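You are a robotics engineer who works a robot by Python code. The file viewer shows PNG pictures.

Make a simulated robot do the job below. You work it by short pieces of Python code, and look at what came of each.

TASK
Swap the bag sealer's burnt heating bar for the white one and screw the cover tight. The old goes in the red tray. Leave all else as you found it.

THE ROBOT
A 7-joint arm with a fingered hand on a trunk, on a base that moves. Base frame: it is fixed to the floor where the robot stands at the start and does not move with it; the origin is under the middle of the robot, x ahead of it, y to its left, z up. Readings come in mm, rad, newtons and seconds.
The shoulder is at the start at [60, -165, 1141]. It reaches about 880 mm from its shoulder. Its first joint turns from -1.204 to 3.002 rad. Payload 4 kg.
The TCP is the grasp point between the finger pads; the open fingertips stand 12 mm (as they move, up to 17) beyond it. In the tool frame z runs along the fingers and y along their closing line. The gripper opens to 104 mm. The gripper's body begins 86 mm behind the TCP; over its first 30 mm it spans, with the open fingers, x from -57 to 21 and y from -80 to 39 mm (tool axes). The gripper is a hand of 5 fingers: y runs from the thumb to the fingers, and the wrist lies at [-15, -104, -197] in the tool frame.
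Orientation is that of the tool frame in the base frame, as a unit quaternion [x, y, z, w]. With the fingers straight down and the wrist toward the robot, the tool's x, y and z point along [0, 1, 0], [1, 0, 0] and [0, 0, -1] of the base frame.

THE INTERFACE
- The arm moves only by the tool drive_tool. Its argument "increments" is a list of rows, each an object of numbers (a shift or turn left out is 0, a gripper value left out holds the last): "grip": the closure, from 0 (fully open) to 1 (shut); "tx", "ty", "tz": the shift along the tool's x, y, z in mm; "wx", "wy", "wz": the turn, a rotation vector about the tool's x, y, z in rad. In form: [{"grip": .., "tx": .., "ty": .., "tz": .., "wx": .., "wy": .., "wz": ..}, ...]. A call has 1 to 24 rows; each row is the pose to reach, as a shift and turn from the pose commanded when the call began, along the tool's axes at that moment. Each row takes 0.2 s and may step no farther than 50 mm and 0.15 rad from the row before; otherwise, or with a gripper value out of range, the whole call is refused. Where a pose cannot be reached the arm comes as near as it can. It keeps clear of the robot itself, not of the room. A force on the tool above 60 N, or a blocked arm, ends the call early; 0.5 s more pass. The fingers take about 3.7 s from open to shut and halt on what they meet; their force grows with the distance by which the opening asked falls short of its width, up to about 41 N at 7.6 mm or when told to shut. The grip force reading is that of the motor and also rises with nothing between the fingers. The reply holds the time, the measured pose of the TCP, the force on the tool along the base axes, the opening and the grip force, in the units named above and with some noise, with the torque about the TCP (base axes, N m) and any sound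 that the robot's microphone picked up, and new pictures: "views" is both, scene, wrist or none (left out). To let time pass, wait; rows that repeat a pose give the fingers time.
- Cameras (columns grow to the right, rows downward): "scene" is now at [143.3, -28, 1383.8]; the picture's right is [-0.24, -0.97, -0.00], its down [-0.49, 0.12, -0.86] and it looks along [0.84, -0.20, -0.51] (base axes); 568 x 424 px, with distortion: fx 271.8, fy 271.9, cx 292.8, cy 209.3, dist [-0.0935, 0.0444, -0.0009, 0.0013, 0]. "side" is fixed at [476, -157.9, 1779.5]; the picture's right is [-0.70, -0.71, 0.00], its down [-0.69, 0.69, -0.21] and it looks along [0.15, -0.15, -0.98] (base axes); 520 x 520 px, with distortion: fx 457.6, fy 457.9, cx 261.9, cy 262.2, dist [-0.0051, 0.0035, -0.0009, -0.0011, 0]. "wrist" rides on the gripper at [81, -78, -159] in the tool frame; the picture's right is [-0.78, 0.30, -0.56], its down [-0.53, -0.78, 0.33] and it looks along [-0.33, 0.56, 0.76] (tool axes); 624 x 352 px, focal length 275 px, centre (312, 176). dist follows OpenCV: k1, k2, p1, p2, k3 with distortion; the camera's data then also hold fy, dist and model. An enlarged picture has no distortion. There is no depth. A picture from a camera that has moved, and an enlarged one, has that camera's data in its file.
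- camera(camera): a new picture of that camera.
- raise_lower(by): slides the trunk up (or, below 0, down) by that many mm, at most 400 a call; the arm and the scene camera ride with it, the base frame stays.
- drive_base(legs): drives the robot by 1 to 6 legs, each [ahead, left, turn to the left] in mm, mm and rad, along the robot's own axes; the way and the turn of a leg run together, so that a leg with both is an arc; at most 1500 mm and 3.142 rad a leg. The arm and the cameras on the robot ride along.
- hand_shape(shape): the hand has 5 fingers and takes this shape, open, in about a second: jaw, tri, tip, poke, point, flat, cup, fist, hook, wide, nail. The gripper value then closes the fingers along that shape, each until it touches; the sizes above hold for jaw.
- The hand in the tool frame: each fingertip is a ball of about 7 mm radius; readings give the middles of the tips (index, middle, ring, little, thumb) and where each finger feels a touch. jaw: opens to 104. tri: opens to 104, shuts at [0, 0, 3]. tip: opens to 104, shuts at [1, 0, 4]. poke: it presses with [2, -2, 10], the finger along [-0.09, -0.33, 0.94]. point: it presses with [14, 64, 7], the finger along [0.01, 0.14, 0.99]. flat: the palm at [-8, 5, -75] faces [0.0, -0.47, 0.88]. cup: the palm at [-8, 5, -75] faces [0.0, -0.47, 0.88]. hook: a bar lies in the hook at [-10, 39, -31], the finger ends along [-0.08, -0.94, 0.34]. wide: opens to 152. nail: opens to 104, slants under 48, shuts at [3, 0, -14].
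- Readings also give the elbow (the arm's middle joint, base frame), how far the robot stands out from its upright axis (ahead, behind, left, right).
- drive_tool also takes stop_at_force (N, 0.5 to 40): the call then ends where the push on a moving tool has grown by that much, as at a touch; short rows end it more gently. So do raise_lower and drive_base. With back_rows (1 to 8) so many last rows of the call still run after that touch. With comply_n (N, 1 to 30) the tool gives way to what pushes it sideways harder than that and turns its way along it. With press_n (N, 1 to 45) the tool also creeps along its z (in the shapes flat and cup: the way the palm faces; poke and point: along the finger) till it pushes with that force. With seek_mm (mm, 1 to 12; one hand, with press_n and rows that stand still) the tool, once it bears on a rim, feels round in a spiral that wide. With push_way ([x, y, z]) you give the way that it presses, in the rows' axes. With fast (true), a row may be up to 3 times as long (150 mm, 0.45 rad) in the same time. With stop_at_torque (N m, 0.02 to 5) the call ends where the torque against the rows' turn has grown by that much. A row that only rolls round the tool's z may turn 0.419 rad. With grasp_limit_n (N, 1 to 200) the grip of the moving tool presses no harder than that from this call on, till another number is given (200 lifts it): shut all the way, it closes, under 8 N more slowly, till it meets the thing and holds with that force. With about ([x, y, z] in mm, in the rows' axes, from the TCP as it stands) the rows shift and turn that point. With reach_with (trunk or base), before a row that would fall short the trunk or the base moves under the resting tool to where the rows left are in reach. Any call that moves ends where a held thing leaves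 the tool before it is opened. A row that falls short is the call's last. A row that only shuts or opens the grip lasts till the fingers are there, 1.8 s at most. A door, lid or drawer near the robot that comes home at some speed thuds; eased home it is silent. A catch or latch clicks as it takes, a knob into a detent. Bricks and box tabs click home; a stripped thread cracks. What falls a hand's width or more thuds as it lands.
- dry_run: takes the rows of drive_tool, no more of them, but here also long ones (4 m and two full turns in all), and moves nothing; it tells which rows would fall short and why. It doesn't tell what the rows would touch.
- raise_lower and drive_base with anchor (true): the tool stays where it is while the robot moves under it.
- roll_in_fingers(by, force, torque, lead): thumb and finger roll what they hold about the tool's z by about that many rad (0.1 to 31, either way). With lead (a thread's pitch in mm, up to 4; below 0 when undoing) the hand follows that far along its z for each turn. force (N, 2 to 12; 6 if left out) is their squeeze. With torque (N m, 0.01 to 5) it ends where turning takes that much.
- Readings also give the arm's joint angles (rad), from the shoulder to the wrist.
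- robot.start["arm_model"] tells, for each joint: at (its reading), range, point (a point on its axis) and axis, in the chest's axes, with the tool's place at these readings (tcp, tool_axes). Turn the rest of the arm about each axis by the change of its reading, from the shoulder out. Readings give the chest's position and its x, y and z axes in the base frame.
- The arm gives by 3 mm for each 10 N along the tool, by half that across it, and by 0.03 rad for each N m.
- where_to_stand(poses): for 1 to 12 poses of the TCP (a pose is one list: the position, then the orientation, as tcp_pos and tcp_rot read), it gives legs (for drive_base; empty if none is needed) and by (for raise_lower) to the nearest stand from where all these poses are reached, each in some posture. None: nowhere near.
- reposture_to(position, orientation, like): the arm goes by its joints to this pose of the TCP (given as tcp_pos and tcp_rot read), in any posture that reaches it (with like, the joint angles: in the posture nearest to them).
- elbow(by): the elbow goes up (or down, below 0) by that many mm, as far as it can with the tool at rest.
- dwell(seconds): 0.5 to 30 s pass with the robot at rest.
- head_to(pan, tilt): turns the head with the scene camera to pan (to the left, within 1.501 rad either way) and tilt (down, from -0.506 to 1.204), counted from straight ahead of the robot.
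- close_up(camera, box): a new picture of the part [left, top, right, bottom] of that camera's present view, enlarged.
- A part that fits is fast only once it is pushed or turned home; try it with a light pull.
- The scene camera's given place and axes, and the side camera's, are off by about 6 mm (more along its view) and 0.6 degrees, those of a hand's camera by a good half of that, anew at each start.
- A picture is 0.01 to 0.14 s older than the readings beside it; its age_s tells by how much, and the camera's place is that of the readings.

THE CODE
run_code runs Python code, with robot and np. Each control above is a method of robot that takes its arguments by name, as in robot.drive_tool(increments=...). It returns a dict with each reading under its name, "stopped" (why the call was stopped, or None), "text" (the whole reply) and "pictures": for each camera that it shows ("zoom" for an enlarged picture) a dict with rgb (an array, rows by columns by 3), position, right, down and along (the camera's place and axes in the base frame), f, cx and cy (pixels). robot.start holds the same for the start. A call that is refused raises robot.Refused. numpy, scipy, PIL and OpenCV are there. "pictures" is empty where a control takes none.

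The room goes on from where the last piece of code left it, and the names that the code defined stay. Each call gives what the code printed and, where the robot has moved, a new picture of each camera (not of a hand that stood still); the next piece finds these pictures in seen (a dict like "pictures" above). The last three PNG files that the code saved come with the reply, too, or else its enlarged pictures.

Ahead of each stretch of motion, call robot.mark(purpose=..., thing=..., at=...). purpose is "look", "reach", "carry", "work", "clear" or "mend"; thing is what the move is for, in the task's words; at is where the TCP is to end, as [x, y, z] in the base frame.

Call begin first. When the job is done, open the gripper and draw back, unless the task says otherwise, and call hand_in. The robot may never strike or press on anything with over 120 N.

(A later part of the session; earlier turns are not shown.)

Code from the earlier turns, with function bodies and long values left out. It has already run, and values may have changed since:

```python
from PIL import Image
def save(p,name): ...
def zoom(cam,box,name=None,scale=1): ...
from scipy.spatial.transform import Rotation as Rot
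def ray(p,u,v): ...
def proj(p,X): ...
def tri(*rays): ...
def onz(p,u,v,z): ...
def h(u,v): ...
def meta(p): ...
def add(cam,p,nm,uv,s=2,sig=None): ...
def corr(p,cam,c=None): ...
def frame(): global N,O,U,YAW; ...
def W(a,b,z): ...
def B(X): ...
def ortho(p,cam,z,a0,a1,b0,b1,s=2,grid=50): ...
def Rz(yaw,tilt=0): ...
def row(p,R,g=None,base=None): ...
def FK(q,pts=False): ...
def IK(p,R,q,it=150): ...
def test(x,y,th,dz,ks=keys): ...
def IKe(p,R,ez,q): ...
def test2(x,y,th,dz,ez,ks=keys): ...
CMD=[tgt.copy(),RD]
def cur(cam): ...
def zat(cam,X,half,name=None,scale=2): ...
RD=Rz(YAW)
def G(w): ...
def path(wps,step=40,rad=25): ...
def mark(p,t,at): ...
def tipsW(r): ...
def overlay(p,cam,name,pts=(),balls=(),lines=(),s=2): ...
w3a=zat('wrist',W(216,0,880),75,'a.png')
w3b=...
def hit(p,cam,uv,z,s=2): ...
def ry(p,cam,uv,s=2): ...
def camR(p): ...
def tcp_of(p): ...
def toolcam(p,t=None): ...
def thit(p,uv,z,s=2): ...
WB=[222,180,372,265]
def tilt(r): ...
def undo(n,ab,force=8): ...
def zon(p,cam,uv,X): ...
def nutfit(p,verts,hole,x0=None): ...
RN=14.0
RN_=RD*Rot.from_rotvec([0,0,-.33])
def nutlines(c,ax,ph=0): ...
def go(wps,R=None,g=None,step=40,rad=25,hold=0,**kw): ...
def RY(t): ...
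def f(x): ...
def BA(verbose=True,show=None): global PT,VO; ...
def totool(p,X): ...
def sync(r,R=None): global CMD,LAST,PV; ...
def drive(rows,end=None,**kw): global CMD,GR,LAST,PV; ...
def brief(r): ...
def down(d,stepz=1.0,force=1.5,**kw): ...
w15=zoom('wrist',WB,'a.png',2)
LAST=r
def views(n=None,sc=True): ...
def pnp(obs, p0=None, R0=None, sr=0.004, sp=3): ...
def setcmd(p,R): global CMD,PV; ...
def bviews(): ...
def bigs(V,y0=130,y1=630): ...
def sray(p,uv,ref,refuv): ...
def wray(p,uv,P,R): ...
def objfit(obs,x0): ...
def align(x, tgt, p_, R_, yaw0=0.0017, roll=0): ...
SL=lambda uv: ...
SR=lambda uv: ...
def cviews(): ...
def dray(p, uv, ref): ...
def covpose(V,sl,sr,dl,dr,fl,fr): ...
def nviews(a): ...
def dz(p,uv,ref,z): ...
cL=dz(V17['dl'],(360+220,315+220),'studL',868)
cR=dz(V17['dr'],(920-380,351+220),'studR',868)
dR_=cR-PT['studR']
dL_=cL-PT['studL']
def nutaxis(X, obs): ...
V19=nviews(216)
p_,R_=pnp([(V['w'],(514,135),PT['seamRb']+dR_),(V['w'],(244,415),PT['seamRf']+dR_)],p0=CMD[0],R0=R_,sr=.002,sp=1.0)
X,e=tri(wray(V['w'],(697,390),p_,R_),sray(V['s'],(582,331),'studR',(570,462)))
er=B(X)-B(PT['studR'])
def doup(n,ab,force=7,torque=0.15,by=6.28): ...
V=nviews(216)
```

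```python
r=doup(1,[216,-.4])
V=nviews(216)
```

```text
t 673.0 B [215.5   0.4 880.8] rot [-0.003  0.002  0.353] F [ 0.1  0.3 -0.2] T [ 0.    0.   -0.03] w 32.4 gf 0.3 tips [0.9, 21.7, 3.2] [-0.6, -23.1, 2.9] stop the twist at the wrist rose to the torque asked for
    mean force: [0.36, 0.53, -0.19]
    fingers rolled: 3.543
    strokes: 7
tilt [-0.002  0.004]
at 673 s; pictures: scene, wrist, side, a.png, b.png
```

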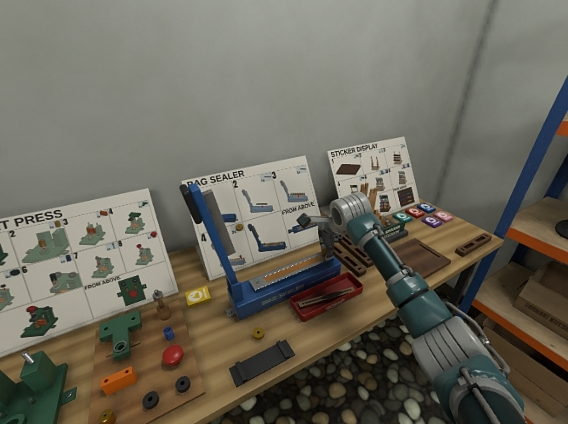

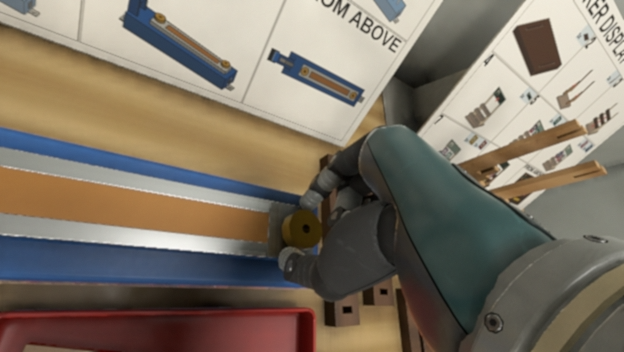

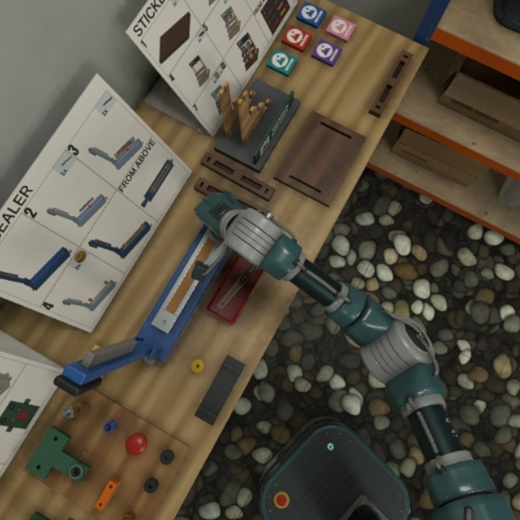

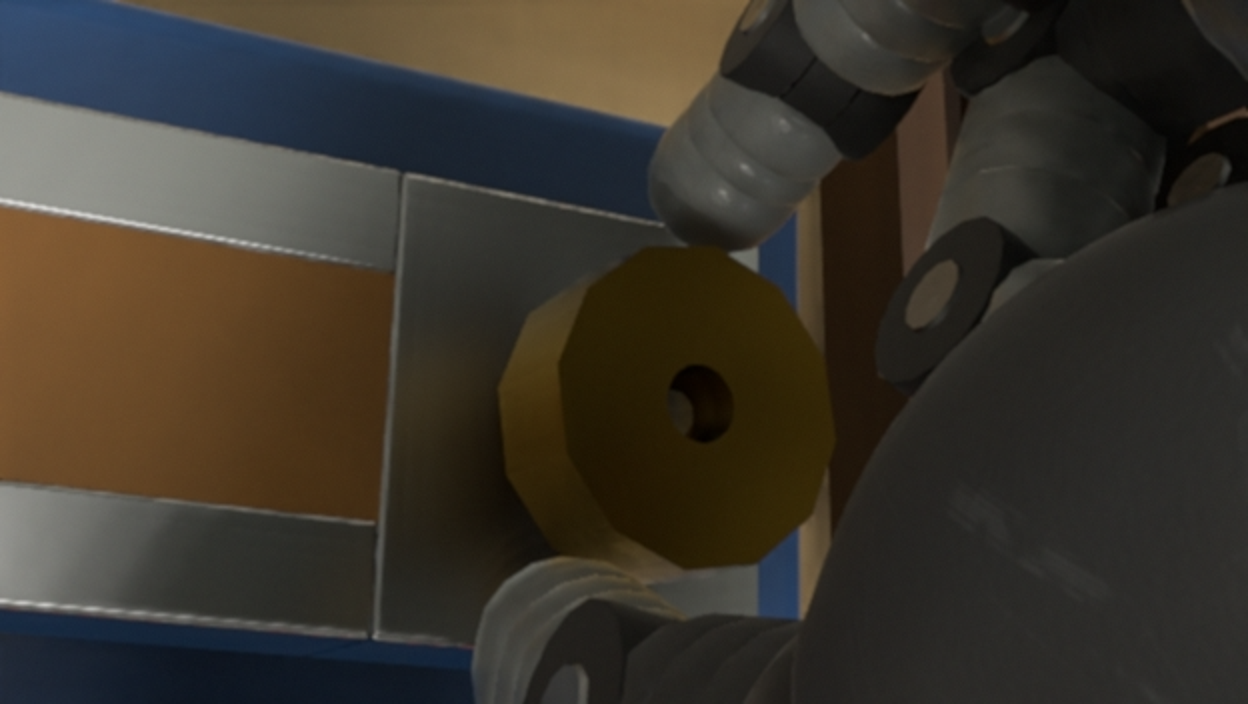

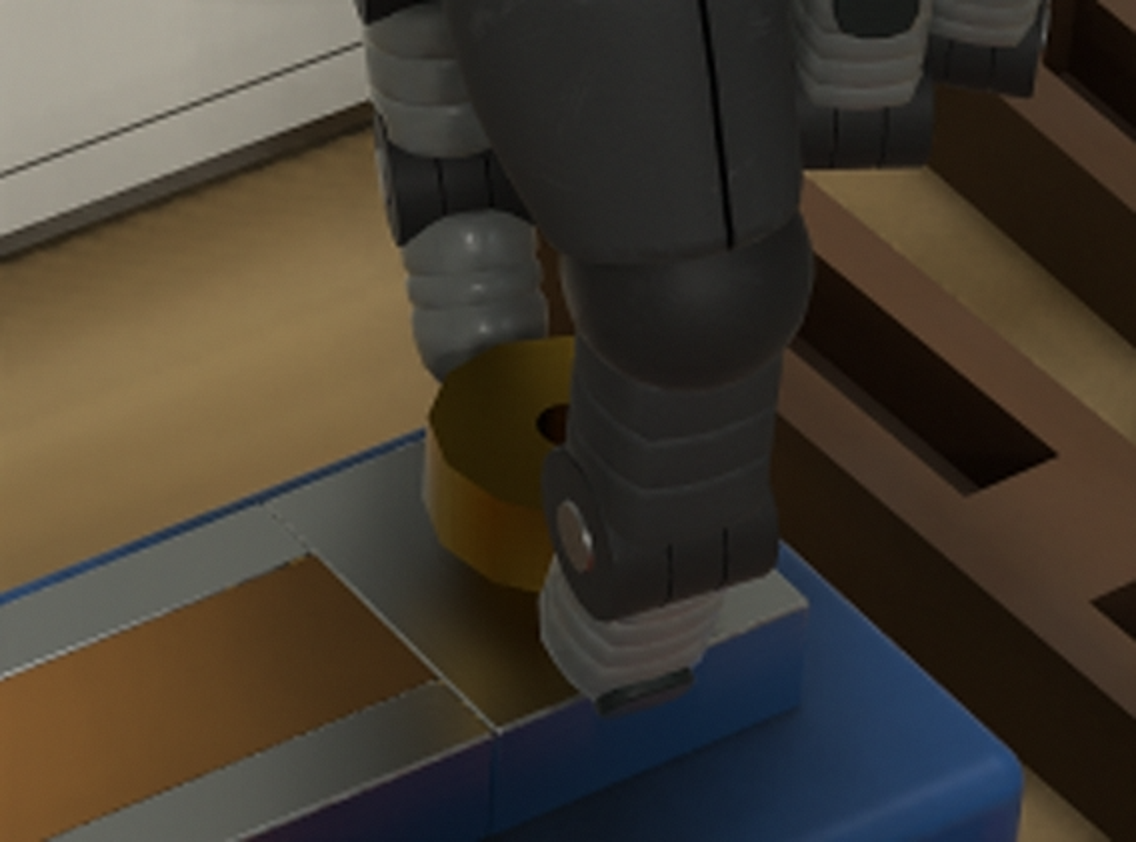

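```python
def ispic(x): return isinstance(x,dict) and 'rgb' in x
for k,v in list(globals().items()):
    if ispic(v): print(k,v['rgb'].shape,np.round(B(v['position']),0),round(v['f']),round(v['cx']),round(v['cy']))
    elif isinstance(v,dict) and any(ispic(x) for x in v.values()):
        for kk,x in v.items():
            if ispic(x): print(k,kk,x['rgb'].shape,np.round(B(x['position']),0),round(x['f']),round(x['cx']),round(x['cy']))
    elif isinstance(v,(list,tuple)) and any(ispic(x) for x in v): print(k,'list',len(v))
import os;print(sorted(os.listdir('.')))
print({k:B(v).round(2).tolist() for k,v in PT.items()});print(RN,dL_,dR_,cL,cR)
```

```text
] 1630 -22 -325
w21 (352, 624, 3) [  70. -218.  979.] 1140 374 -17
w22 (352, 624, 3) [  77. -201.  981.] 570 440 199
zs21 (421, 568, 3) [-177. -488. 1384.] 1336 88 -231
w23a (352, 624, 3) [  27.  -79. 1043.] 1140 1128 439
w23b (352, 624, 3) [  27.  -79. 1043.] 1140 374 -17
zs22 (421, 568, 3) [-178. -487. 1384.] 1504 281 -110
w23l (352, 624, 3) [  27.  -79. 1043.] 1073 885 258
w23r (352, 624, 3) [  27.  -79. 1043.] 1642 -195 -489
zsl (421, 568, 3) [-178. -487. 1384.] 3970 812 -858
zsr (421, 568, 3) [-178. -487. 1384.] 3970 -199 -452
V1 l (352, 624, 3) [  27.  -78. 1024.] 1073 885 297
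V1 m (352, 624, 3) [  27.  -78. 1024.] 1140 374 -17
V1 r (352, 624, 3) [  27.  -78. 1024.] 1642 -195 -489
V1 sl (421, 568, 3) [-178. -487. 1384.] 3970 812 -858
V1 sr (421, 568, 3) [-178. -487. 1384.] 3970 -199 -452
V1 sm (421, 568, 3) [-178. -487. 1384.] 3765 275 -598
V2 l (352, 624, 3) [  28.  -78. 1053.] 1073 885 297
V2 m (352, 624, 3) [  28.  -78. 1053.] 1140 374 -17
V2 r (352, 624, 3) [  28.  -78. 1053.] 1642 -195 -489
V2 sl (421, 568, 3) [-178. -486. 1384.] 3970 813 -858
V2 sr (421, 568, 3) [-178. -486. 1384.] 3970 -199 -452
V2 sm (421, 568, 3) [-178. -486. 1384.] 3776 276 -601
V3 l (352, 624, 3) [  84. -259.  969.] 1073 885 297
V3 m (352, 624, 3) [  84. -259.  969.] 1140 374 108
V3 r (352, 624, 3) [  84. -259.  969.] 1642 -195 -489
zd6 (520, 520, 3) [  40. -207. 1780.] 1983 550 226
zo_l (421, 568, 3) [-177. -489. 1384.] 3970 701 -841
zo_r (421, 568, 3) [-177. -489. 1384.] 3970 -104 -515
V4 l (352, 624, 3) [  84. -259.  970.] 1073 885 297
V4 m (352, 624, 3) [  84. -259.  970.] 1140 374 -17
V4 r (352, 624, 3) [  84. -259.  970.] 1642 -195 -489
w24l (352, 624, 3) [  26.  -79. 1038.] 1073 729 238
w24r (352, 624, 3) [  26.  -79. 1038.] 1073 86 -191
w24m (352, 624, 3) [  26.  -79. 1038.] 1140 374 -17
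V5 l (352, 624, 3) [  27.  -78. 1024.] 1073 729 238
V5 m (352, 624, 3) [  27.  -78. 1024.] 1140 374 -17
V5 r (352, 624, 3) [  27.  -78. 1024.] 1642 -195 -489
V5 sl (421, 568, 3) [-178. -487. 1384.] 3970 695 -841
V5 sr (421, 568, 3) [-178. -487. 1384.] 3970 -110 -515
V5 sm (421, 568, 3) [-178. -487. 1384.] 3776 275 -617
V6 l (352, 624, 3) [  27.  -78. 1039.] 1073 729 238
V6 m (352, 624, 3) [  27.  -78. 1039.] 1140 374 -17
V6 r (352, 624, 3) [  27.  -78. 1039.] 1642 -195 -489
V6 sl (421, 568, 3) [-178. -487. 1384.] 3970 695 -841
V6 sr (421, 568, 3) [-178. -487. 1384.] 3970 -110 -515
V6 sm (421, 568, 3) [-178. -487. 1384.] 3776 275 -617
w25 (352, 624, 3) [  76. -165.  992.] 570 378 95
zs25 (421, 568, 3) [-177. -488. 1384.] 1640 69 -303
zs26 (421, 568, 3) [-177. -488. 1384.] 1640 69 -303
w26 (352, 624, 3) [  75. -162.  977.] 570 378 95
V7 l (352, 624, 3) [-145. -242.  998.] 1073 729 238
V7 m (352, 624, 3) [-145. -242.  998.] 1140 374 -17
V7 r (352, 624, 3) [-145. -242.  998.] 1642 -195 -489
V8 l (352, 624, 3) [-145. -238.  981.] 1073 729 238
V8 m (352, 624, 3) [-145. -238.  981.] 1140 374 -17
V8 r (352, 624, 3) [-145. -238.  981.] 1642 -195 -489
V9 l (352, 624, 3) [  28.  -77. 1039.] 1073 729 238
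V9 m (352, 624, 3) [  28.  -77. 1039.] 1140 374 -17
V9 r (352, 624, 3) [  28.  -77. 1039.] 1642 -195 -489
V9 sl (421, 568, 3) [-178. -487. 1384.] 3970 695 -841
V9 sr (421, 568, 3) [-178. -487. 1384.] 3970 -110 -515
V9 sm (421, 568, 3) [-178. -487. 1384.] 3776 276 -617
V10 l (352, 624, 3) [  28.  -78. 1036.] 1073 729 238
V10 m (352, 624, 3) [  28.  -78. 1036.] 1140 374 -17
V10 r (352, 624, 3) [  28.  -78. 1036.] 1642 -195 -489
V10 sl (421, 568, 3) [-178. -487. 1384.] 3970 695 -841
V10 sr (421, 568, 3) [-178. -487. 1384.] 3970 -110 -515
V10 sm (421, 568, 3) [-178. -487. 1384.] 3776 276 -617
V w (352, 624, 3) [ 112.  -46. 1039.] 1140 374 -17
V s (421, 568, 3) [-177. -487. 1384.] 3970 -202 -405
V11 l (352, 624, 3) [  27.  -77. 1025.] 1073 729 238
V11 m (352, 624, 3) [  27.  -77. 1025.] 1140 374 -17
V11 r (352, 624, 3) [  27.  -77. 1025.] 1642 -195 -489
V11 sl (421, 568, 3) [-178. -487. 1384.] 3970 695 -841
V11 sr (421, 568, 3) [-178. -487. 1384.] 3970 -110 -515
V11 sm (421, 568, 3) [-178. -487. 1384.] 3765 276 -614
V12 l (352, 624, 3) [  29.  -77. 1025.] 1073 729 238
V12 m (352, 624, 3) [  29.  -77. 1025.] 1140 374 -17
V12 r (352, 624, 3) [  29.  -77. 1025.] 1642 -195 -489
V12 sl (421, 568, 3) [-178. -487. 1384.] 3970 695 -841
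V12 sr (421, 568, 3) [-178. -487. 1384.] 3970 -110 -515
V12 sm (421, 568, 3) [-178. -487. 1384.] 3776 276 -617
zd7 (520, 520, 3) [  40. -207. 1780.] 1982 160 118
V13 l (352, 624, 3) [  85. -260.  986.] 1073 885 258
V13 r (352, 624, 3) [  85. -260.  986.] 1642 -195 -489
zd8 (520, 520, 3) [  40. -207. 1780.] 1983 550 226
V14 l (352, 624, 3) [  87. -254.  969.] 1073 885 297
V14 m (352, 624, 3) [  87. -254.  969.] 1140 374 -17
V14 r (352, 624, 3) [  87. -254.  969.] 1642 -195 -489
V15 l (352, 624, 3) [  26.  -79. 1053.] 1073 885 297
V15 r (352, 624, 3) [  26.  -79. 1053.] 1642 -195 -489
V15 sl (421, 568, 3) [-178. -486. 1384.] 3970 787 -823
V15 sr (421, 568, 3) [-178. -486. 1384.] 3970 -180 -437
V15 dl (520, 520, 3) [  40. -207. 1780.] 5946 1565 -506
V15 dr (520, 520, 3) [  40. -207. 1780.] 5946 846 696
V16 l (352, 624, 3) [  29.  -79. 1049.] 1073 885 297
V16 r (352, 624, 3) [  29.  -79. 1049.] 1642 -195 -489
V16 sl (421, 568, 3) [-178. -486. 1384.] 3970 787 -823
V16 sr (421, 568, 3) [-178. -486. 1384.] 3970 -180 -437
V16 dl (520, 520, 3) [  40. -207. 1780.] 5946 1565 -506
V16 dr (520, 520, 3) [  40. -207. 1780.] 5946 846 696
V17 l (352, 624, 3) [  28.  -77. 1025.] 1073 885 297
V17 r (352, 624, 3) [  28.  -77. 1025.] 1642 -195 -489
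V17 sl (421, 568, 3) [-178. -487. 1384.] 3970 789 -823
V17 sr (421, 568, 3) [-178. -487. 1384.] 3970 -179 -437
V17 dl (520, 520, 3) [  40. -207. 1780.] 5946 1565 -506
V17 dr (520, 520, 3) [  40. -207. 1780.] 5946 846 696
zd9 (520, 520, 3) [  40. -207. 1780.] 3961 759 -528
w27 (352, 624, 3) [ -38. -196.  993.] 1140 374 -17
w28 (352, 624, 3) [ -39. -196.  970.] 1140 374 -17
w29 (352, 624, 3) [ -39. -196.  970.] 1140 374 -17
V18 w (352, 624, 3) [ 165. -100. 1056.] 1140 374 -17
V18 s (421, 568, 3) [-177. -487. 1384.] 3970 -200 -405
V19 w (352, 624, 3) [ 166. -102. 1050.] 1140 374 -17
V19 s (421, 568, 3) [-177. -487. 1384.] 3970 -200 -405
V20 w (352, 624, 3) [ 163. -103. 1041.] 1140 374 -17
V20 s (421, 568, 3) [-177. -486. 1384.] 3970 -200 -405
V21 w (352, 624, 3) [ 163. -103. 1040.] 1140 374 -17
V21 s (421, 568, 3) [-177. -487. 1384.] 3970 -200 -405
['.link', '.mark', '.new', '.shown', 'a.png', 'b.png', 'c.png', 'now.json', 'pics', 'printed.txt']
{'boardBL': [-96.43, 136.44, 805.55], 'c1': [17.39, -153.81, 823.46], 'c2': [17.57, -169.47, 823.36], 'c3': [-146.09, -155.11, 823.4], 'c4': [-145.9, -170.68, 823.49], 'covLback': [-15.24, 19.12, 867.88], 'covLfront': [-14.96, -20.44, 868.06], 'covRback': [232.0, 19.44, 868.03], 'covRfront': [231.76, -20.1, 867.97], 'holeL': [-134.18, -162.86, 823.55], 'holeR': [5.65, -161.75, 823.58], 'i2': [215.17, 29.18, 898.72], 'i9': [55.92, -111.1, 845.69], 'ncol': [85.49, -115.42, 816.95], 'ntop': [70.95, -112.73, 817.88], 'nutL': [0.61, -0.55, 883.17], 'nutR': [216.19, -0.44, 883.26], 'oL': [38.5, -0.64, 866.13], 'oLb': [26.8, 7.1, 866.03], 'oLf': [26.87, -8.78, 866.14], 'oLfb': [26.92, -8.51, 855.61], 'oR': [178.24, -0.5, 866.11], 'oRb': [190.18, 7.04, 866.14], 'oRf': [190.03, -8.65, 866.15], 'pinL': [38.5, -0.57, 864.06], 'pinR': [178.38,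 -0.32, 864.03], 'pintop': [-231.71, 64.31, 899.63], 'rimc': [63.35, -136.53, 827.75], 'seamLb': [22.58, 19.1, 868.07], 'seamLf': [22.69, -20.13, 867.98], 'seamRb': [194.37, 19.37, 867.97], 'seamRf': [194.49, -20.0, 868.03], 'studL': [0.71, -0.59, 878.97], 'studR': [216.22, -0.3, 878.87], 't2': [215.18, -29.57, 899.32], 'wc': [316.52, 111.27, 817.73], 'wh1': [308.02, 100.5, 817.84], 'wh2': [295.77, 100.12, 817.79], 'yel': [-111.78, 112.49, 812.21], 'baseR': [216.22, -0.3, 855.2], 'baseL': [0.71, -0.59, 855.2], 'footL': [-0.31, -3.41, 855.2], 'footR': [214.35, -2.64, 855.2]}
14.0 [-0.468 -0.193  0.   ] [ 0.645 -0.051  0.   ] [663.091 -62.873 868.   ] [ 724.222 -269.72   868.   ]
at 673 s; pictures: none, as the robot has not moved
```

```python
V22=V
names=[]
for k,v in list(globals().items()):
    if ispic(v) and v['rgb'].shape[0]==352 and abs(v['f']-1140)<5 and 1030<B(v['position'])[2]<1062: print(k,np.round(B(v['position']),0));names.append(k)
w=V['w']
P,R=pnp([(w,(402,173),PT['seamRb']+dR_),(w,(374,638),PT['seamRf']+dR_),(w,(758,249),PT['covRback']+dR_),(w,(394,270),W(194.4,11.5,868)+dR_)][:3])
x,res=nutfit(w,[(651,246),(719,250),(782,290),(824,358),(835,441),(812,514),(758,563),(686,569),(621,528),(572,455),(560,369),(588,291)],(701,403));print(x,res)
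X=P+R.apply(x[:3]);print('nut top',B(X))
o,d=wray(w,(701,403),P,R)
for z in (882.5,883,883.5,884,884.5):
    print(z,B(o+d*(z-o[2])/d[2]).round(2))
```

```text
w2a [ 137.  -79. 1061.]
w3a [ 135.  -80. 1041.]
w3b [ 136.  -79. 1041.]
w4 [ 165. -102. 1043.]
w5 [ 164. -103. 1042.]
w6 [ 162. -103. 1047.]
w14 [ -51. -102. 1060.]
w15 [ -63.  -92. 1039.]
w16 [  49. -103. 1043.]
w17 [  48. -103. 1048.]
w23a [  27.  -79. 1043.]
w23b [  27.  -79. 1043.]
w24m [  26.  -79. 1038.]
pnp [215.09   1.16 880.57] [-0.005  0.001  0.352] maxres 0.1515510018145676
[-2.812  0.272 -0.295  0.016 -0.004] 0.20693526451182542
nut top [217.824   0.447 880.865]
882.5 [216.65  -0.06 882.5 ]
883 [216.33  -0.2  883.  ]
883.5 [216.01  -0.34 883.5 ]
884 [215.69  -0.48 884.  ]
884.5 [215.36  -0.63 884.5 ]
at 673 s; pictures: none, as the robot has not moved
```

```python
def crop(p,c,hw=70,s=6):
    u,v=int(c[0]/2),int(c[1]/2)
    return np.array(Image.fromarray(p['rgb'][v-hw//2:v+hw//2,u-hw//2:u+hw//2]).resize((hw*s,hw*s),Image.BICUBIC))
ims=[crop(w3a,(700,400)),crop(w15,(700,400)),crop(V22['w'],(701,403))]
Image.fromarray(np.clip(np.hstack(ims).astype(float)*2.2,0,255).astype(np.uint8)).save('c.png')
Image.fromarray(np.vstack([w3a['rgb'],w3b['rgb'],w15['rgb']])).save('b.png')
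```

```text
at 673 s; pictures: c.png, b.png
```

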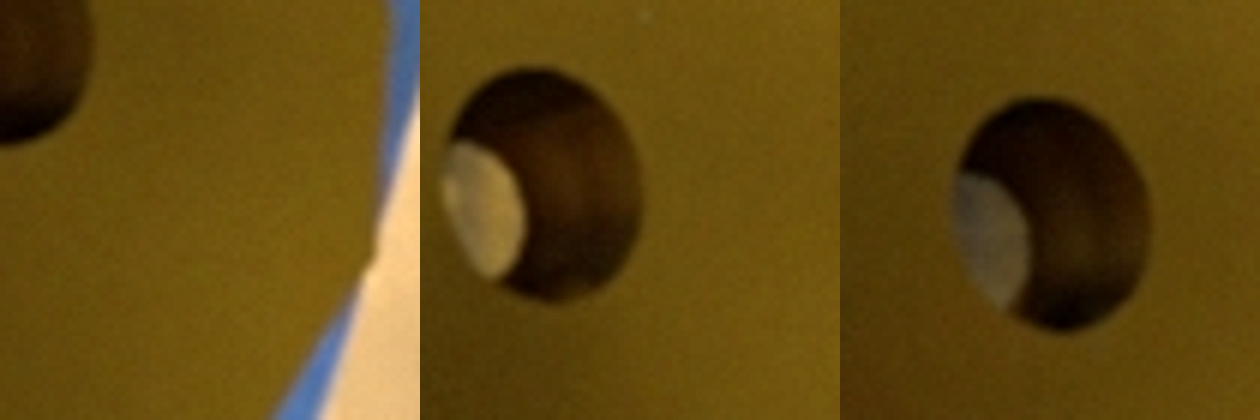

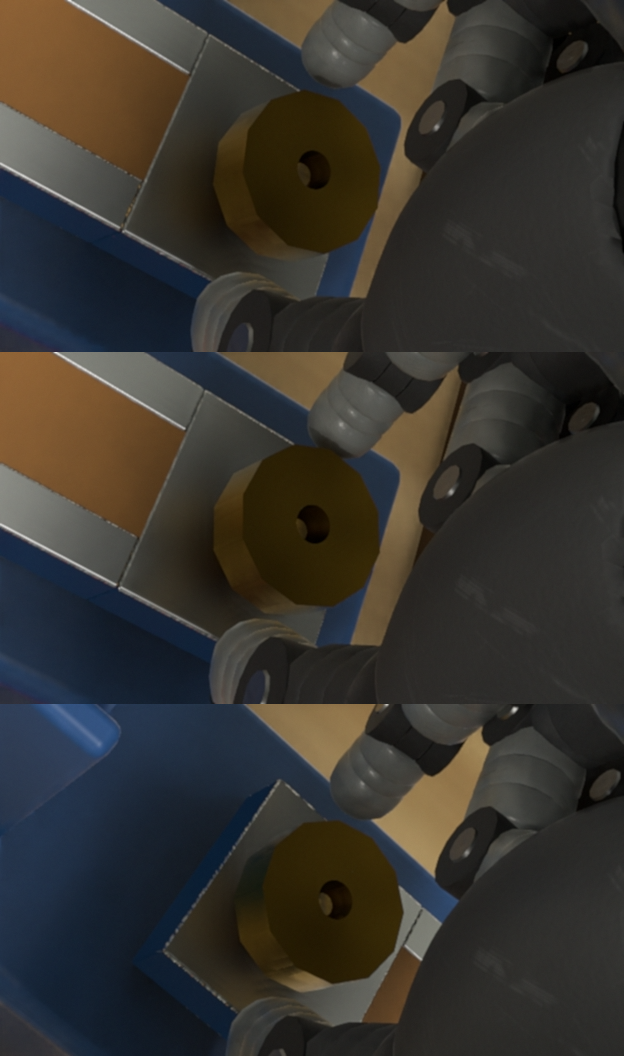

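```python
setcmd(P,R)
pc=W(216.2,-0.3,881.2)
mark('work','right thumb nut',pc)
R0=RY(0.352)
r=drive([row(pc,R0,1.0)]*4,(pc,R0),grasp_limit_n=18)
wa=zoom('wrist',WB,'a.png',2)
setcmd(pc,R0)
ys=0.352+0.02*np.arange(1,23)
r=drive([row(pc,RY(y),1.0) for y in ys],(pc,RY(ys[-1])),stop_at_torque=0.25,grasp_limit_n=18)
sync(r)
wb=zoom('wrist',WB,'b.png',2)
```

```text
t 674.4 B [216.5  -1.7 882.4] rot [-0.003  0.002  0.353] F [-1.8 -0.3  0. ] T [0.03 0.02 0.03] w 24.3 gf 8.1 tips [0.8, 19.2, 3.9] [0.3, -19.0, 3.2] stop None
    mean force: [-0.4, 1.02, -0.25]
    touch: [[-0.1, 13.6, 3.6], -, -, -, [-0.4, -14.0, 2.6]]
t 679.4 B [216.7  -1.3 882. ] rot [0.002 0.003 0.79 ] F [-1.4 -0.3 -0.6] T [-0.    0.03  0.13] w 21.5 gf 18.1 tips [0.3, 17.1, 4.4] [-2.3, -17.1, 2.3] stop None
    touch: [[0.4, 13.1, 3.8], -, -, -, [-2.1, -13.0, 2.4]]
at 679 s; pictures: scene, wrist, side, a.png, b.png
```

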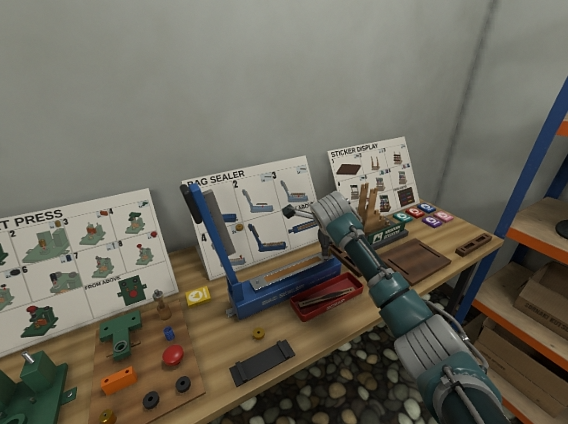

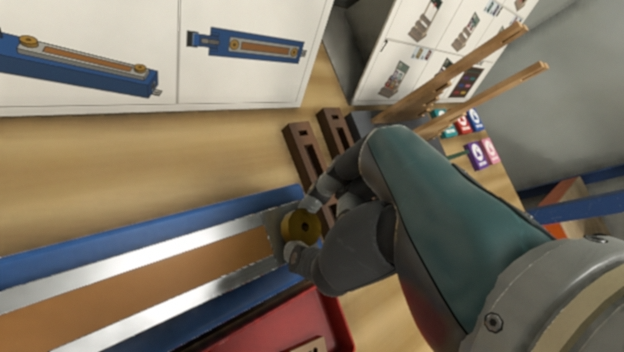

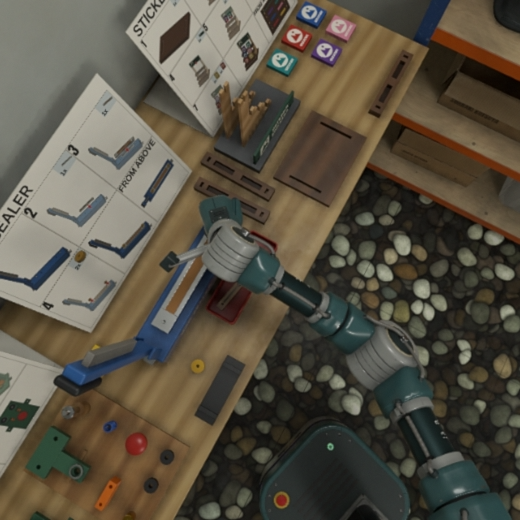

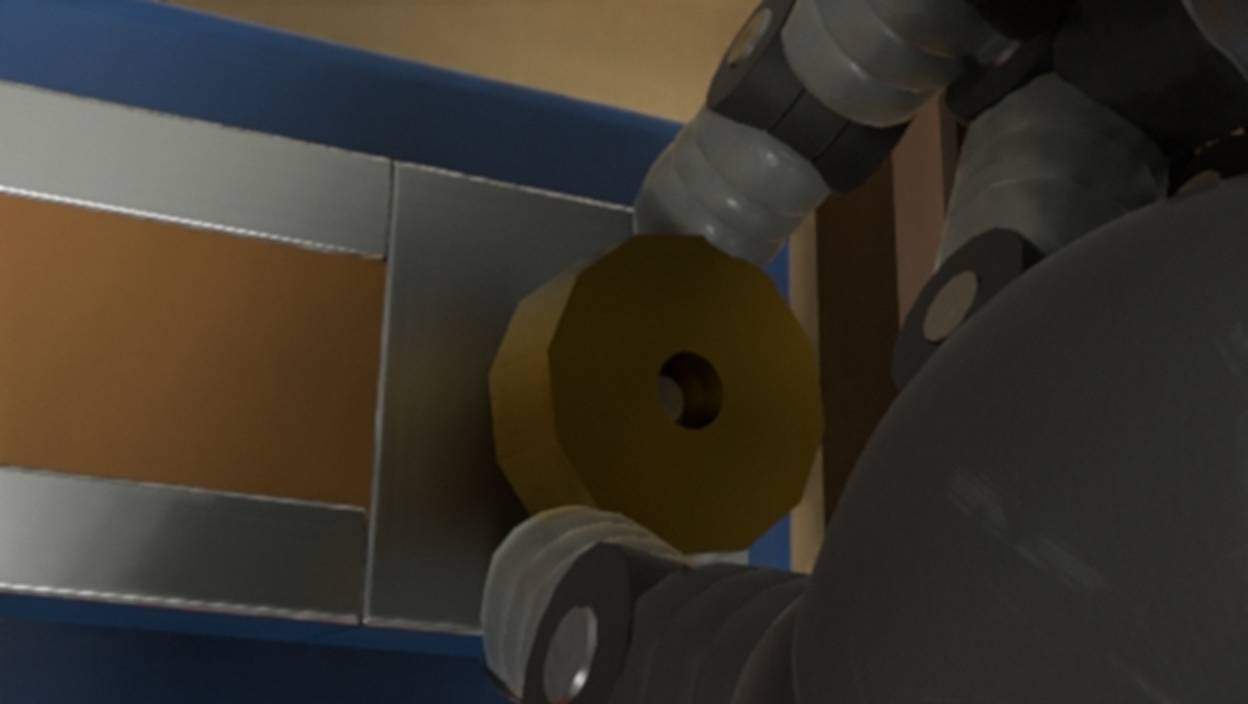

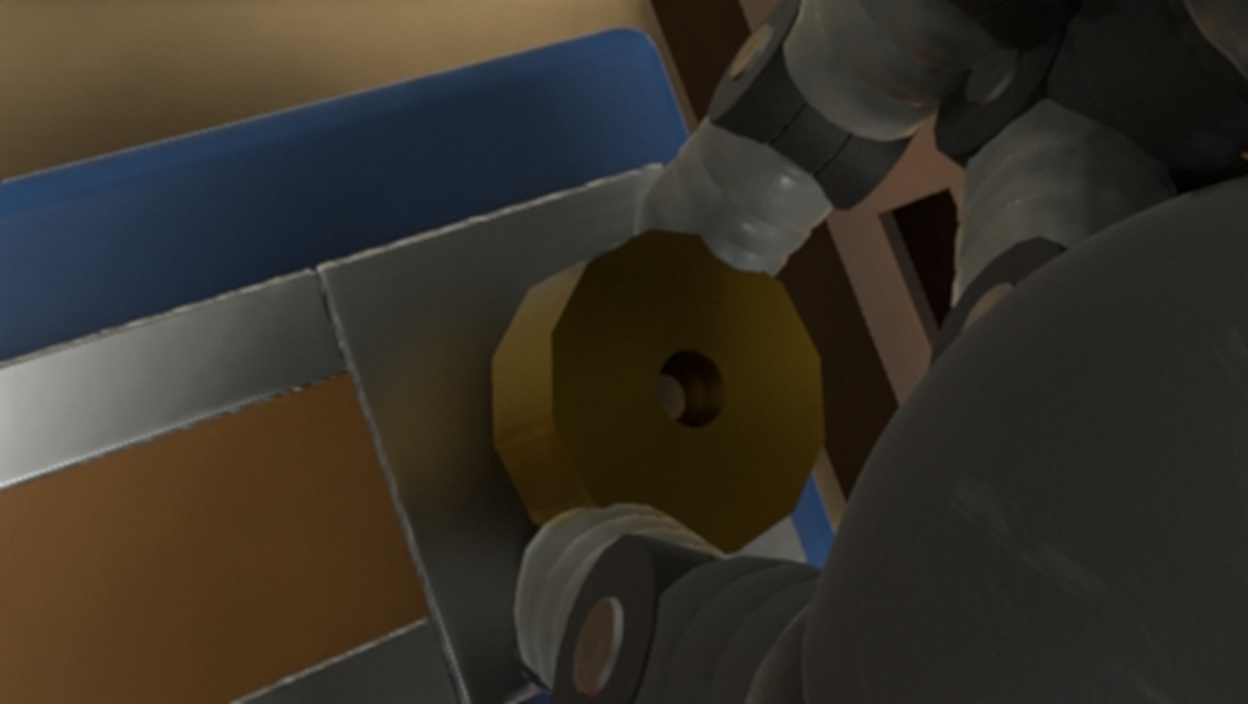

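```python
print([l for l in LAST['text'].split('\n') if 'joints allow' in l or 'joint angles' in l])
y0=ys[-1]
setcmd(pc,RY(y0))
y2=y0+0.02*np.arange(1,15)
d=robot.dry_run(increments=[row(pc,RY(y),1.0) for y in y2]);print(d['text'])
r=drive([row(pc,RY(y0),1.0)]*3+[row(pc,RY(y),1.0) for y in y2],(pc,RY(y2[-1])),stop_at_torque=0.18,grasp_limit_n=40)
sync(r)
wc_=zoom('wrist',WB,'b.png',2)
```

```text
['joint angles: [0.967, 0.44, -0.513, 1.192, 0.278, -1.47, 0.726]', "joints allow a turn about the tool's z of: [1.047, -1.571]"]
every row is in reach
fingertips at the last pose, as now bent (base frame): [[735.0, -282.0, 878.0], [716.0, -274.0, 941.0], [702.0, -285.0, 947.0], [693.0, -292.0, 952.0], [709.0, -259.0, 880.0]]
t 683.9 B [215.3  -2.  881.5] rot [ 0.002 -0.001  1.059] F [-3.6 -4.5  0.7] T [0.02 0.02 0.29] w 21.0 gf 39.8 tips [0.9, 18.5, 2.6] [-0.9, -15.1, 2.7] stop None
    touch: [[0.2, 14.8, 3.2], -, -, -, [-1.3, -10.9, 2.3]]
at 684 s; pictures: scene, wrist, side, b.png
```

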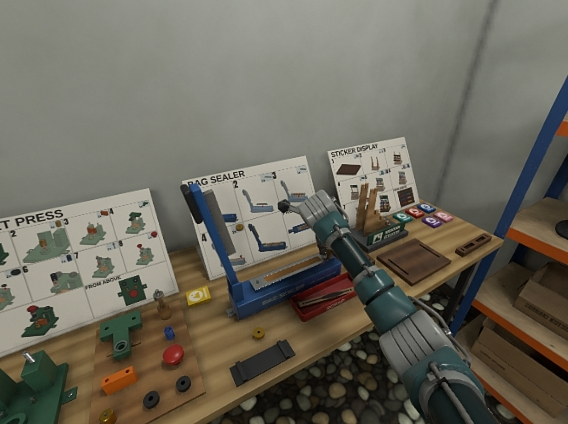

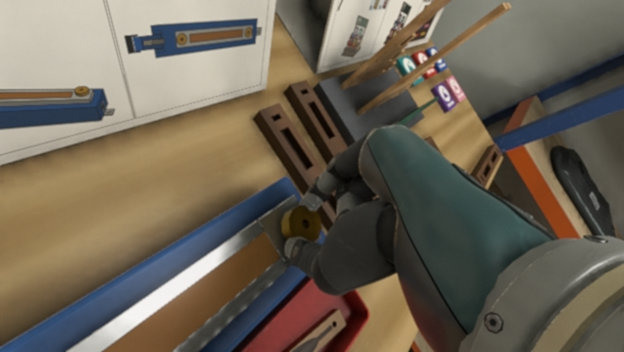

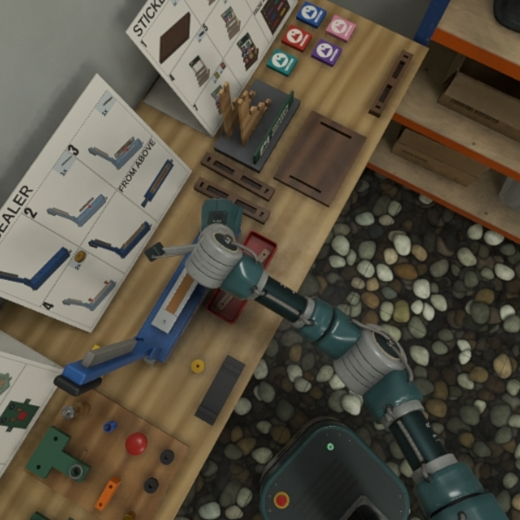

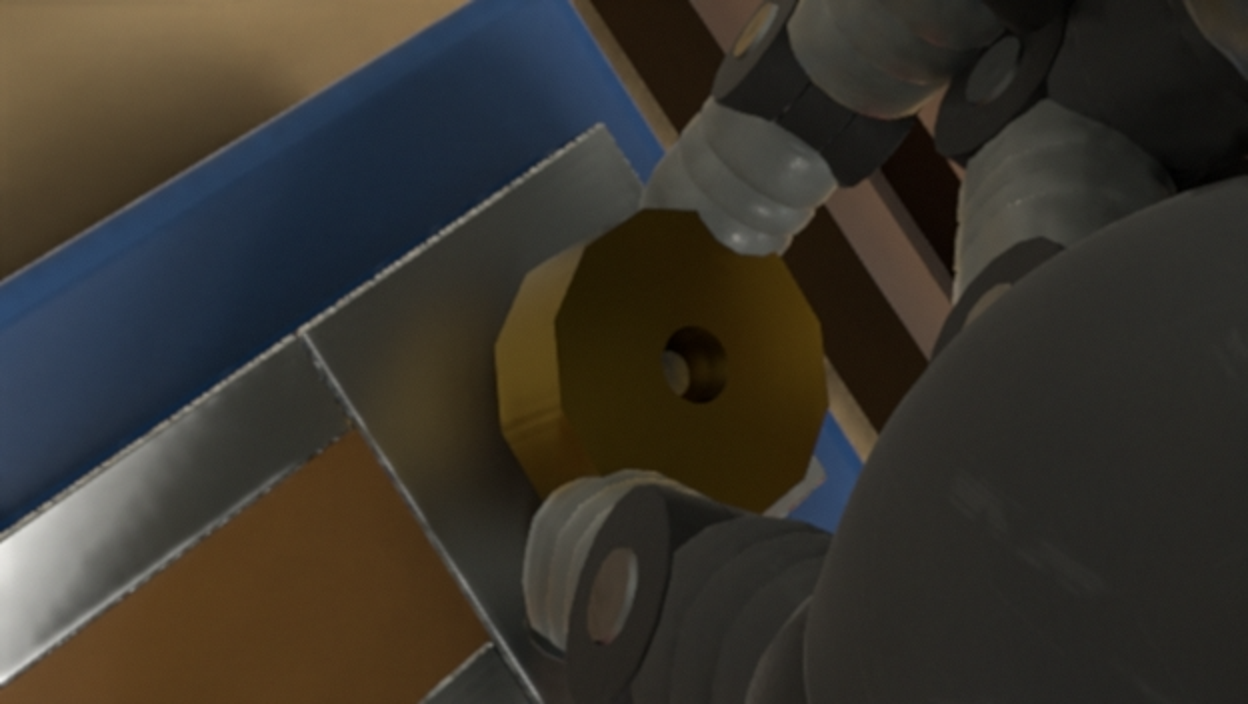

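```python
y0=y2[-1]
setcmd(pc,RY(y0))
y3=y0+0.02*np.arange(1,10)
r=drive([row(pc,RY(y),1.0) for y in y3],(pc,RY(y3[-1])),stop_at_torque=0.08,grasp_limit_n=40)
sync(r)
wd_=zoom('wrist',WB,'b.png',2)
```

```text
t 686.1 B [215.5  -2.7 881.6] rot [ 0.009 -0.002  1.166] F [-1.4 -2.1 -0.6] T [0.01 0.03 0.38] w 20.5 gf 40.0 tips [-0.8, 18.4, 3.3] [1.1, -15.1, 2.4] stop stopped in row 7: the torque grew by the amount asked; the commanded pose is now the measured one
    touch: [[0.5, 16.4, 3.1], -, -, -, [2.1, -10.6, 2.6]]
at 686 s; pictures: scene, wrist, side, b.png
```

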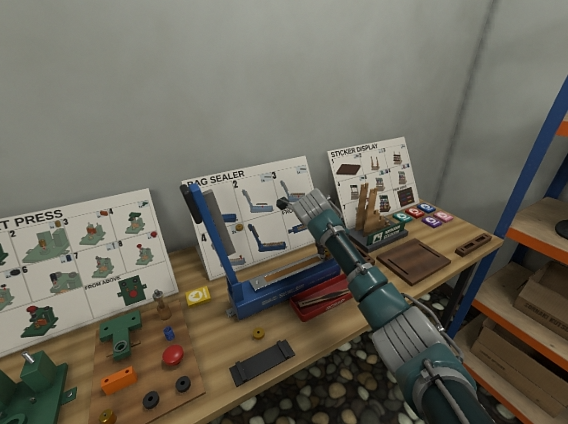

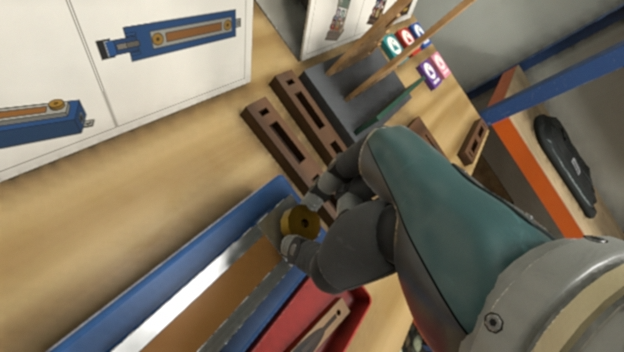

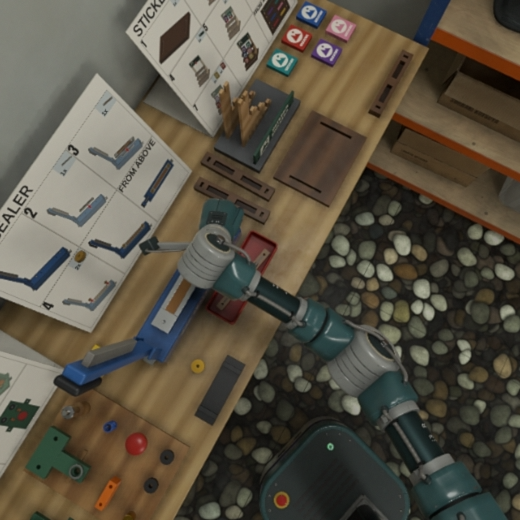

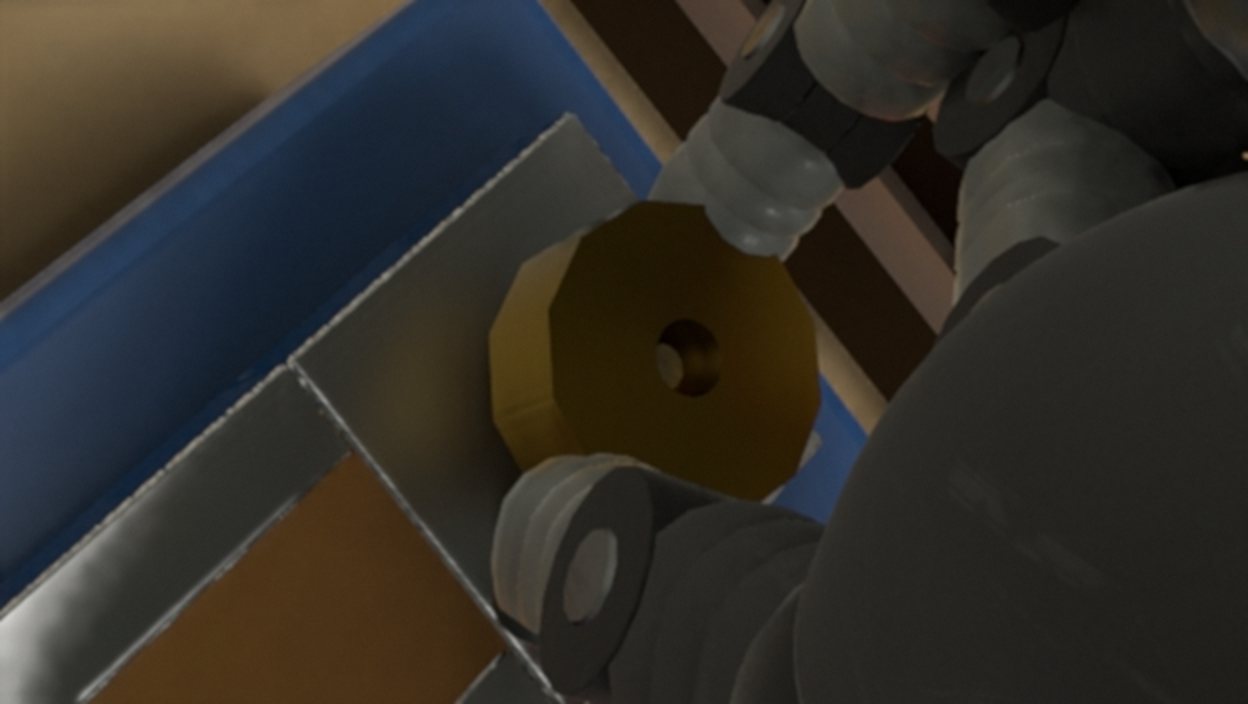

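```python
mark('clear','right thumb nut',W(216,-1,905))
r=drive([dict(grip=G(38))],tuple(CMD),grasp_limit_n=200)
if r['grip_width']<34: r=drive([dict(grip=G(38))]*2,tuple(CMD))
tgt=W(-45.0,-98.35,834.7)
mark('reach','left thumb nut',W(-45.0,-98.35,813.3))
ps,e=path([W(216,-2,922),W(-45,-98.35,905),tgt],28,25)
print(len(ps))
R0=CMD[1];dw=(R0.inv()*RN_).as_rotvec();n=len(ps)
k=np.clip((np.arange(1,n+1)-3)/(n-7),0,1);k=0.5*k+0.5*(3*k**2-2*k**3)
print(np.diff(np.r_[0,k]).max()*np.linalg.norm(dw))
for p,kk in zip(ps,k):
    Rk=R0*Rot.from_rotvec(dw*kk);print(B(p).round(0),round((RD.inv()*Rk).as_rotvec()[2],2),B(p+Rk.apply([81,-78,-159])).round(0))
rows=[row(p,R0*Rot.from_rotvec(dw*kk),G(38)) for p,kk in zip(ps,k)]
print(robot.dry_run(increments=rows)['text'])
```

```text
t 687.6 B [215.   -1.3 883.3] rot [ 0.009 -0.002  1.177] F [-0.3  0.2 -0.1] T [0.02 0.   0.  ] w 39.9 gf 0.1 tips [-0.3, 26.5, 3.5] [-0.3, -26.7, 3.1] stop None
    mean force: [-0.34, 0.11, 0.15]
18
0.170380896205642
[215.  -2. 891.] 1.17 [ 113.   44. 1050.]
[216.  -2. 904.] 1.17 [ 113.   44. 1063.]
[209.  -4. 918.] 1.17 [ 107.   41. 1077.]
[191. -11. 920.] 1.09 [  85.   26. 1079.]
[170. -19. 919.] 0.97 [  61.    5. 1078.]
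[147. -27. 918.] 0.83 [  35.  -19. 1077.]
[123. -36. 916.] 0.67 [  11.  -46. 1075.]
[ 97. -46. 914.] 0.51 [ -11.  -74. 1073.]
[ 71. -55. 913.] 0.34 [ -31. -102. 1072.]
[ 45. -65. 911.] 0.17 [ -48. -128. 1070.]
[ 20. -74. 909.] 0.01 [ -62. -151. 1068.]
[ -5. -83. 908.] -0.13 [ -75. -171. 1067.]
[-28. -92. 906.] -0.24 [ -87. -187. 1065.]
[-43. -98. 892.] -0.33 [ -95. -198. 1051.]
[-45. -98. 873.] -0.33 [ -96. -198. 1032.]
[-45. -98. 856.] -0.33 [ -96. -198. 1015.]
[-45. -98. 843.] -0.33 [ -96. -198. 1002.]
[-45. -98. 835.] -0.33 [ -96. -198.  994.]
every row is in reach
fingertips at the last pose, as now bent (base frame): [[580.0, -31.0, 828.0], [560.0, -54.0, 879.0], [568.0, -69.0, 889.0], [573.0, -80.0, 895.0], [536.0, -61.0, 829.0]]
at 688 s; pictures: scene, wrist, side
```

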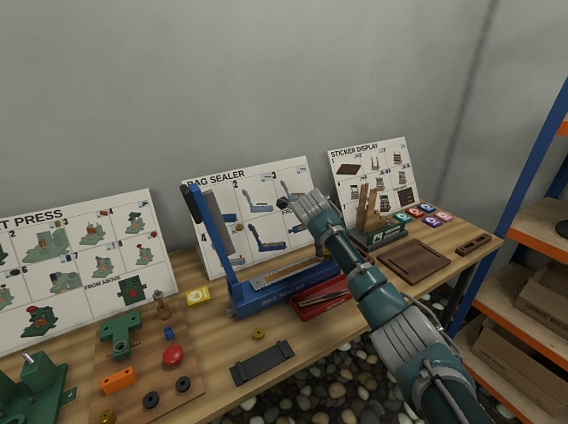

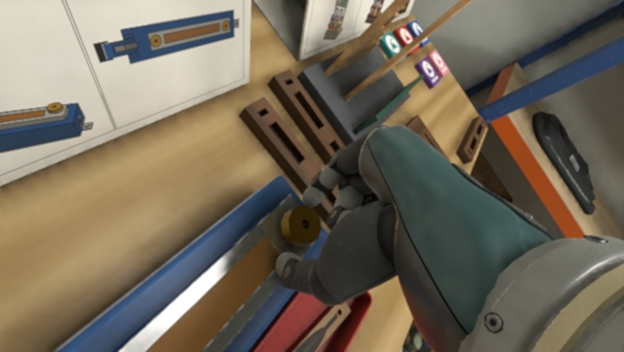

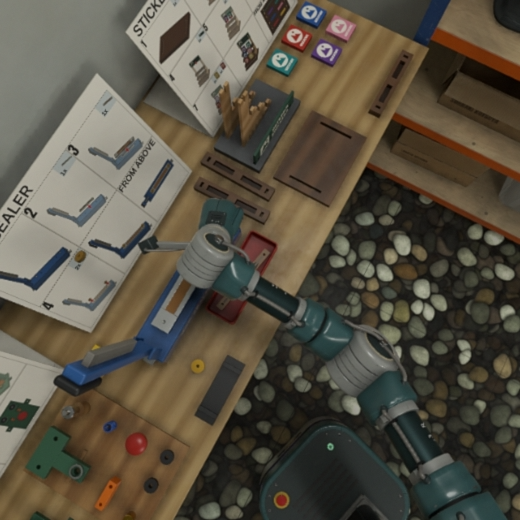

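```python
ps,e=path([W(216,-2,922),W(-45,-98.35,905),tgt],23,25)
R0=CMD[1];dw=(R0.inv()*RN_).as_rotvec();n=len(ps)
k=np.clip((np.arange(1,n+1)-3)/(n-7),0,1);k=0.5*k+0.5*(3*k**2-2*k**3)
print(n,np.diff(np.r_[0,k]).max()*np.linalg.norm(dw))
rows=[row(p,R0*Rot.from_rotvec(dw*kk),G(38) if i<4 else G(34)) for i,(p,kk) in enumerate(zip(ps,k))]
r=drive(rows,(tgt,RN_))
w30=zoom('wrist',WB,'a.png',2)
zs30=zat('scene',W(216,0,884),16,'b.png')
```

```text
22 0.12504160779154946
t 692.5 B [-46.6 -96.6 831.6] rot [-0.004 -0.005 -0.325] F [-0.   0.3  0.3] T [-0.02  0.02  0.  ] w 33.9 gf 0.0 tips [0.9, 24.5, 3.7] [-1.2, -24.9, 3.1] stop None
at 692 s; pictures: scene, wrist, side, a.png, b.png
```

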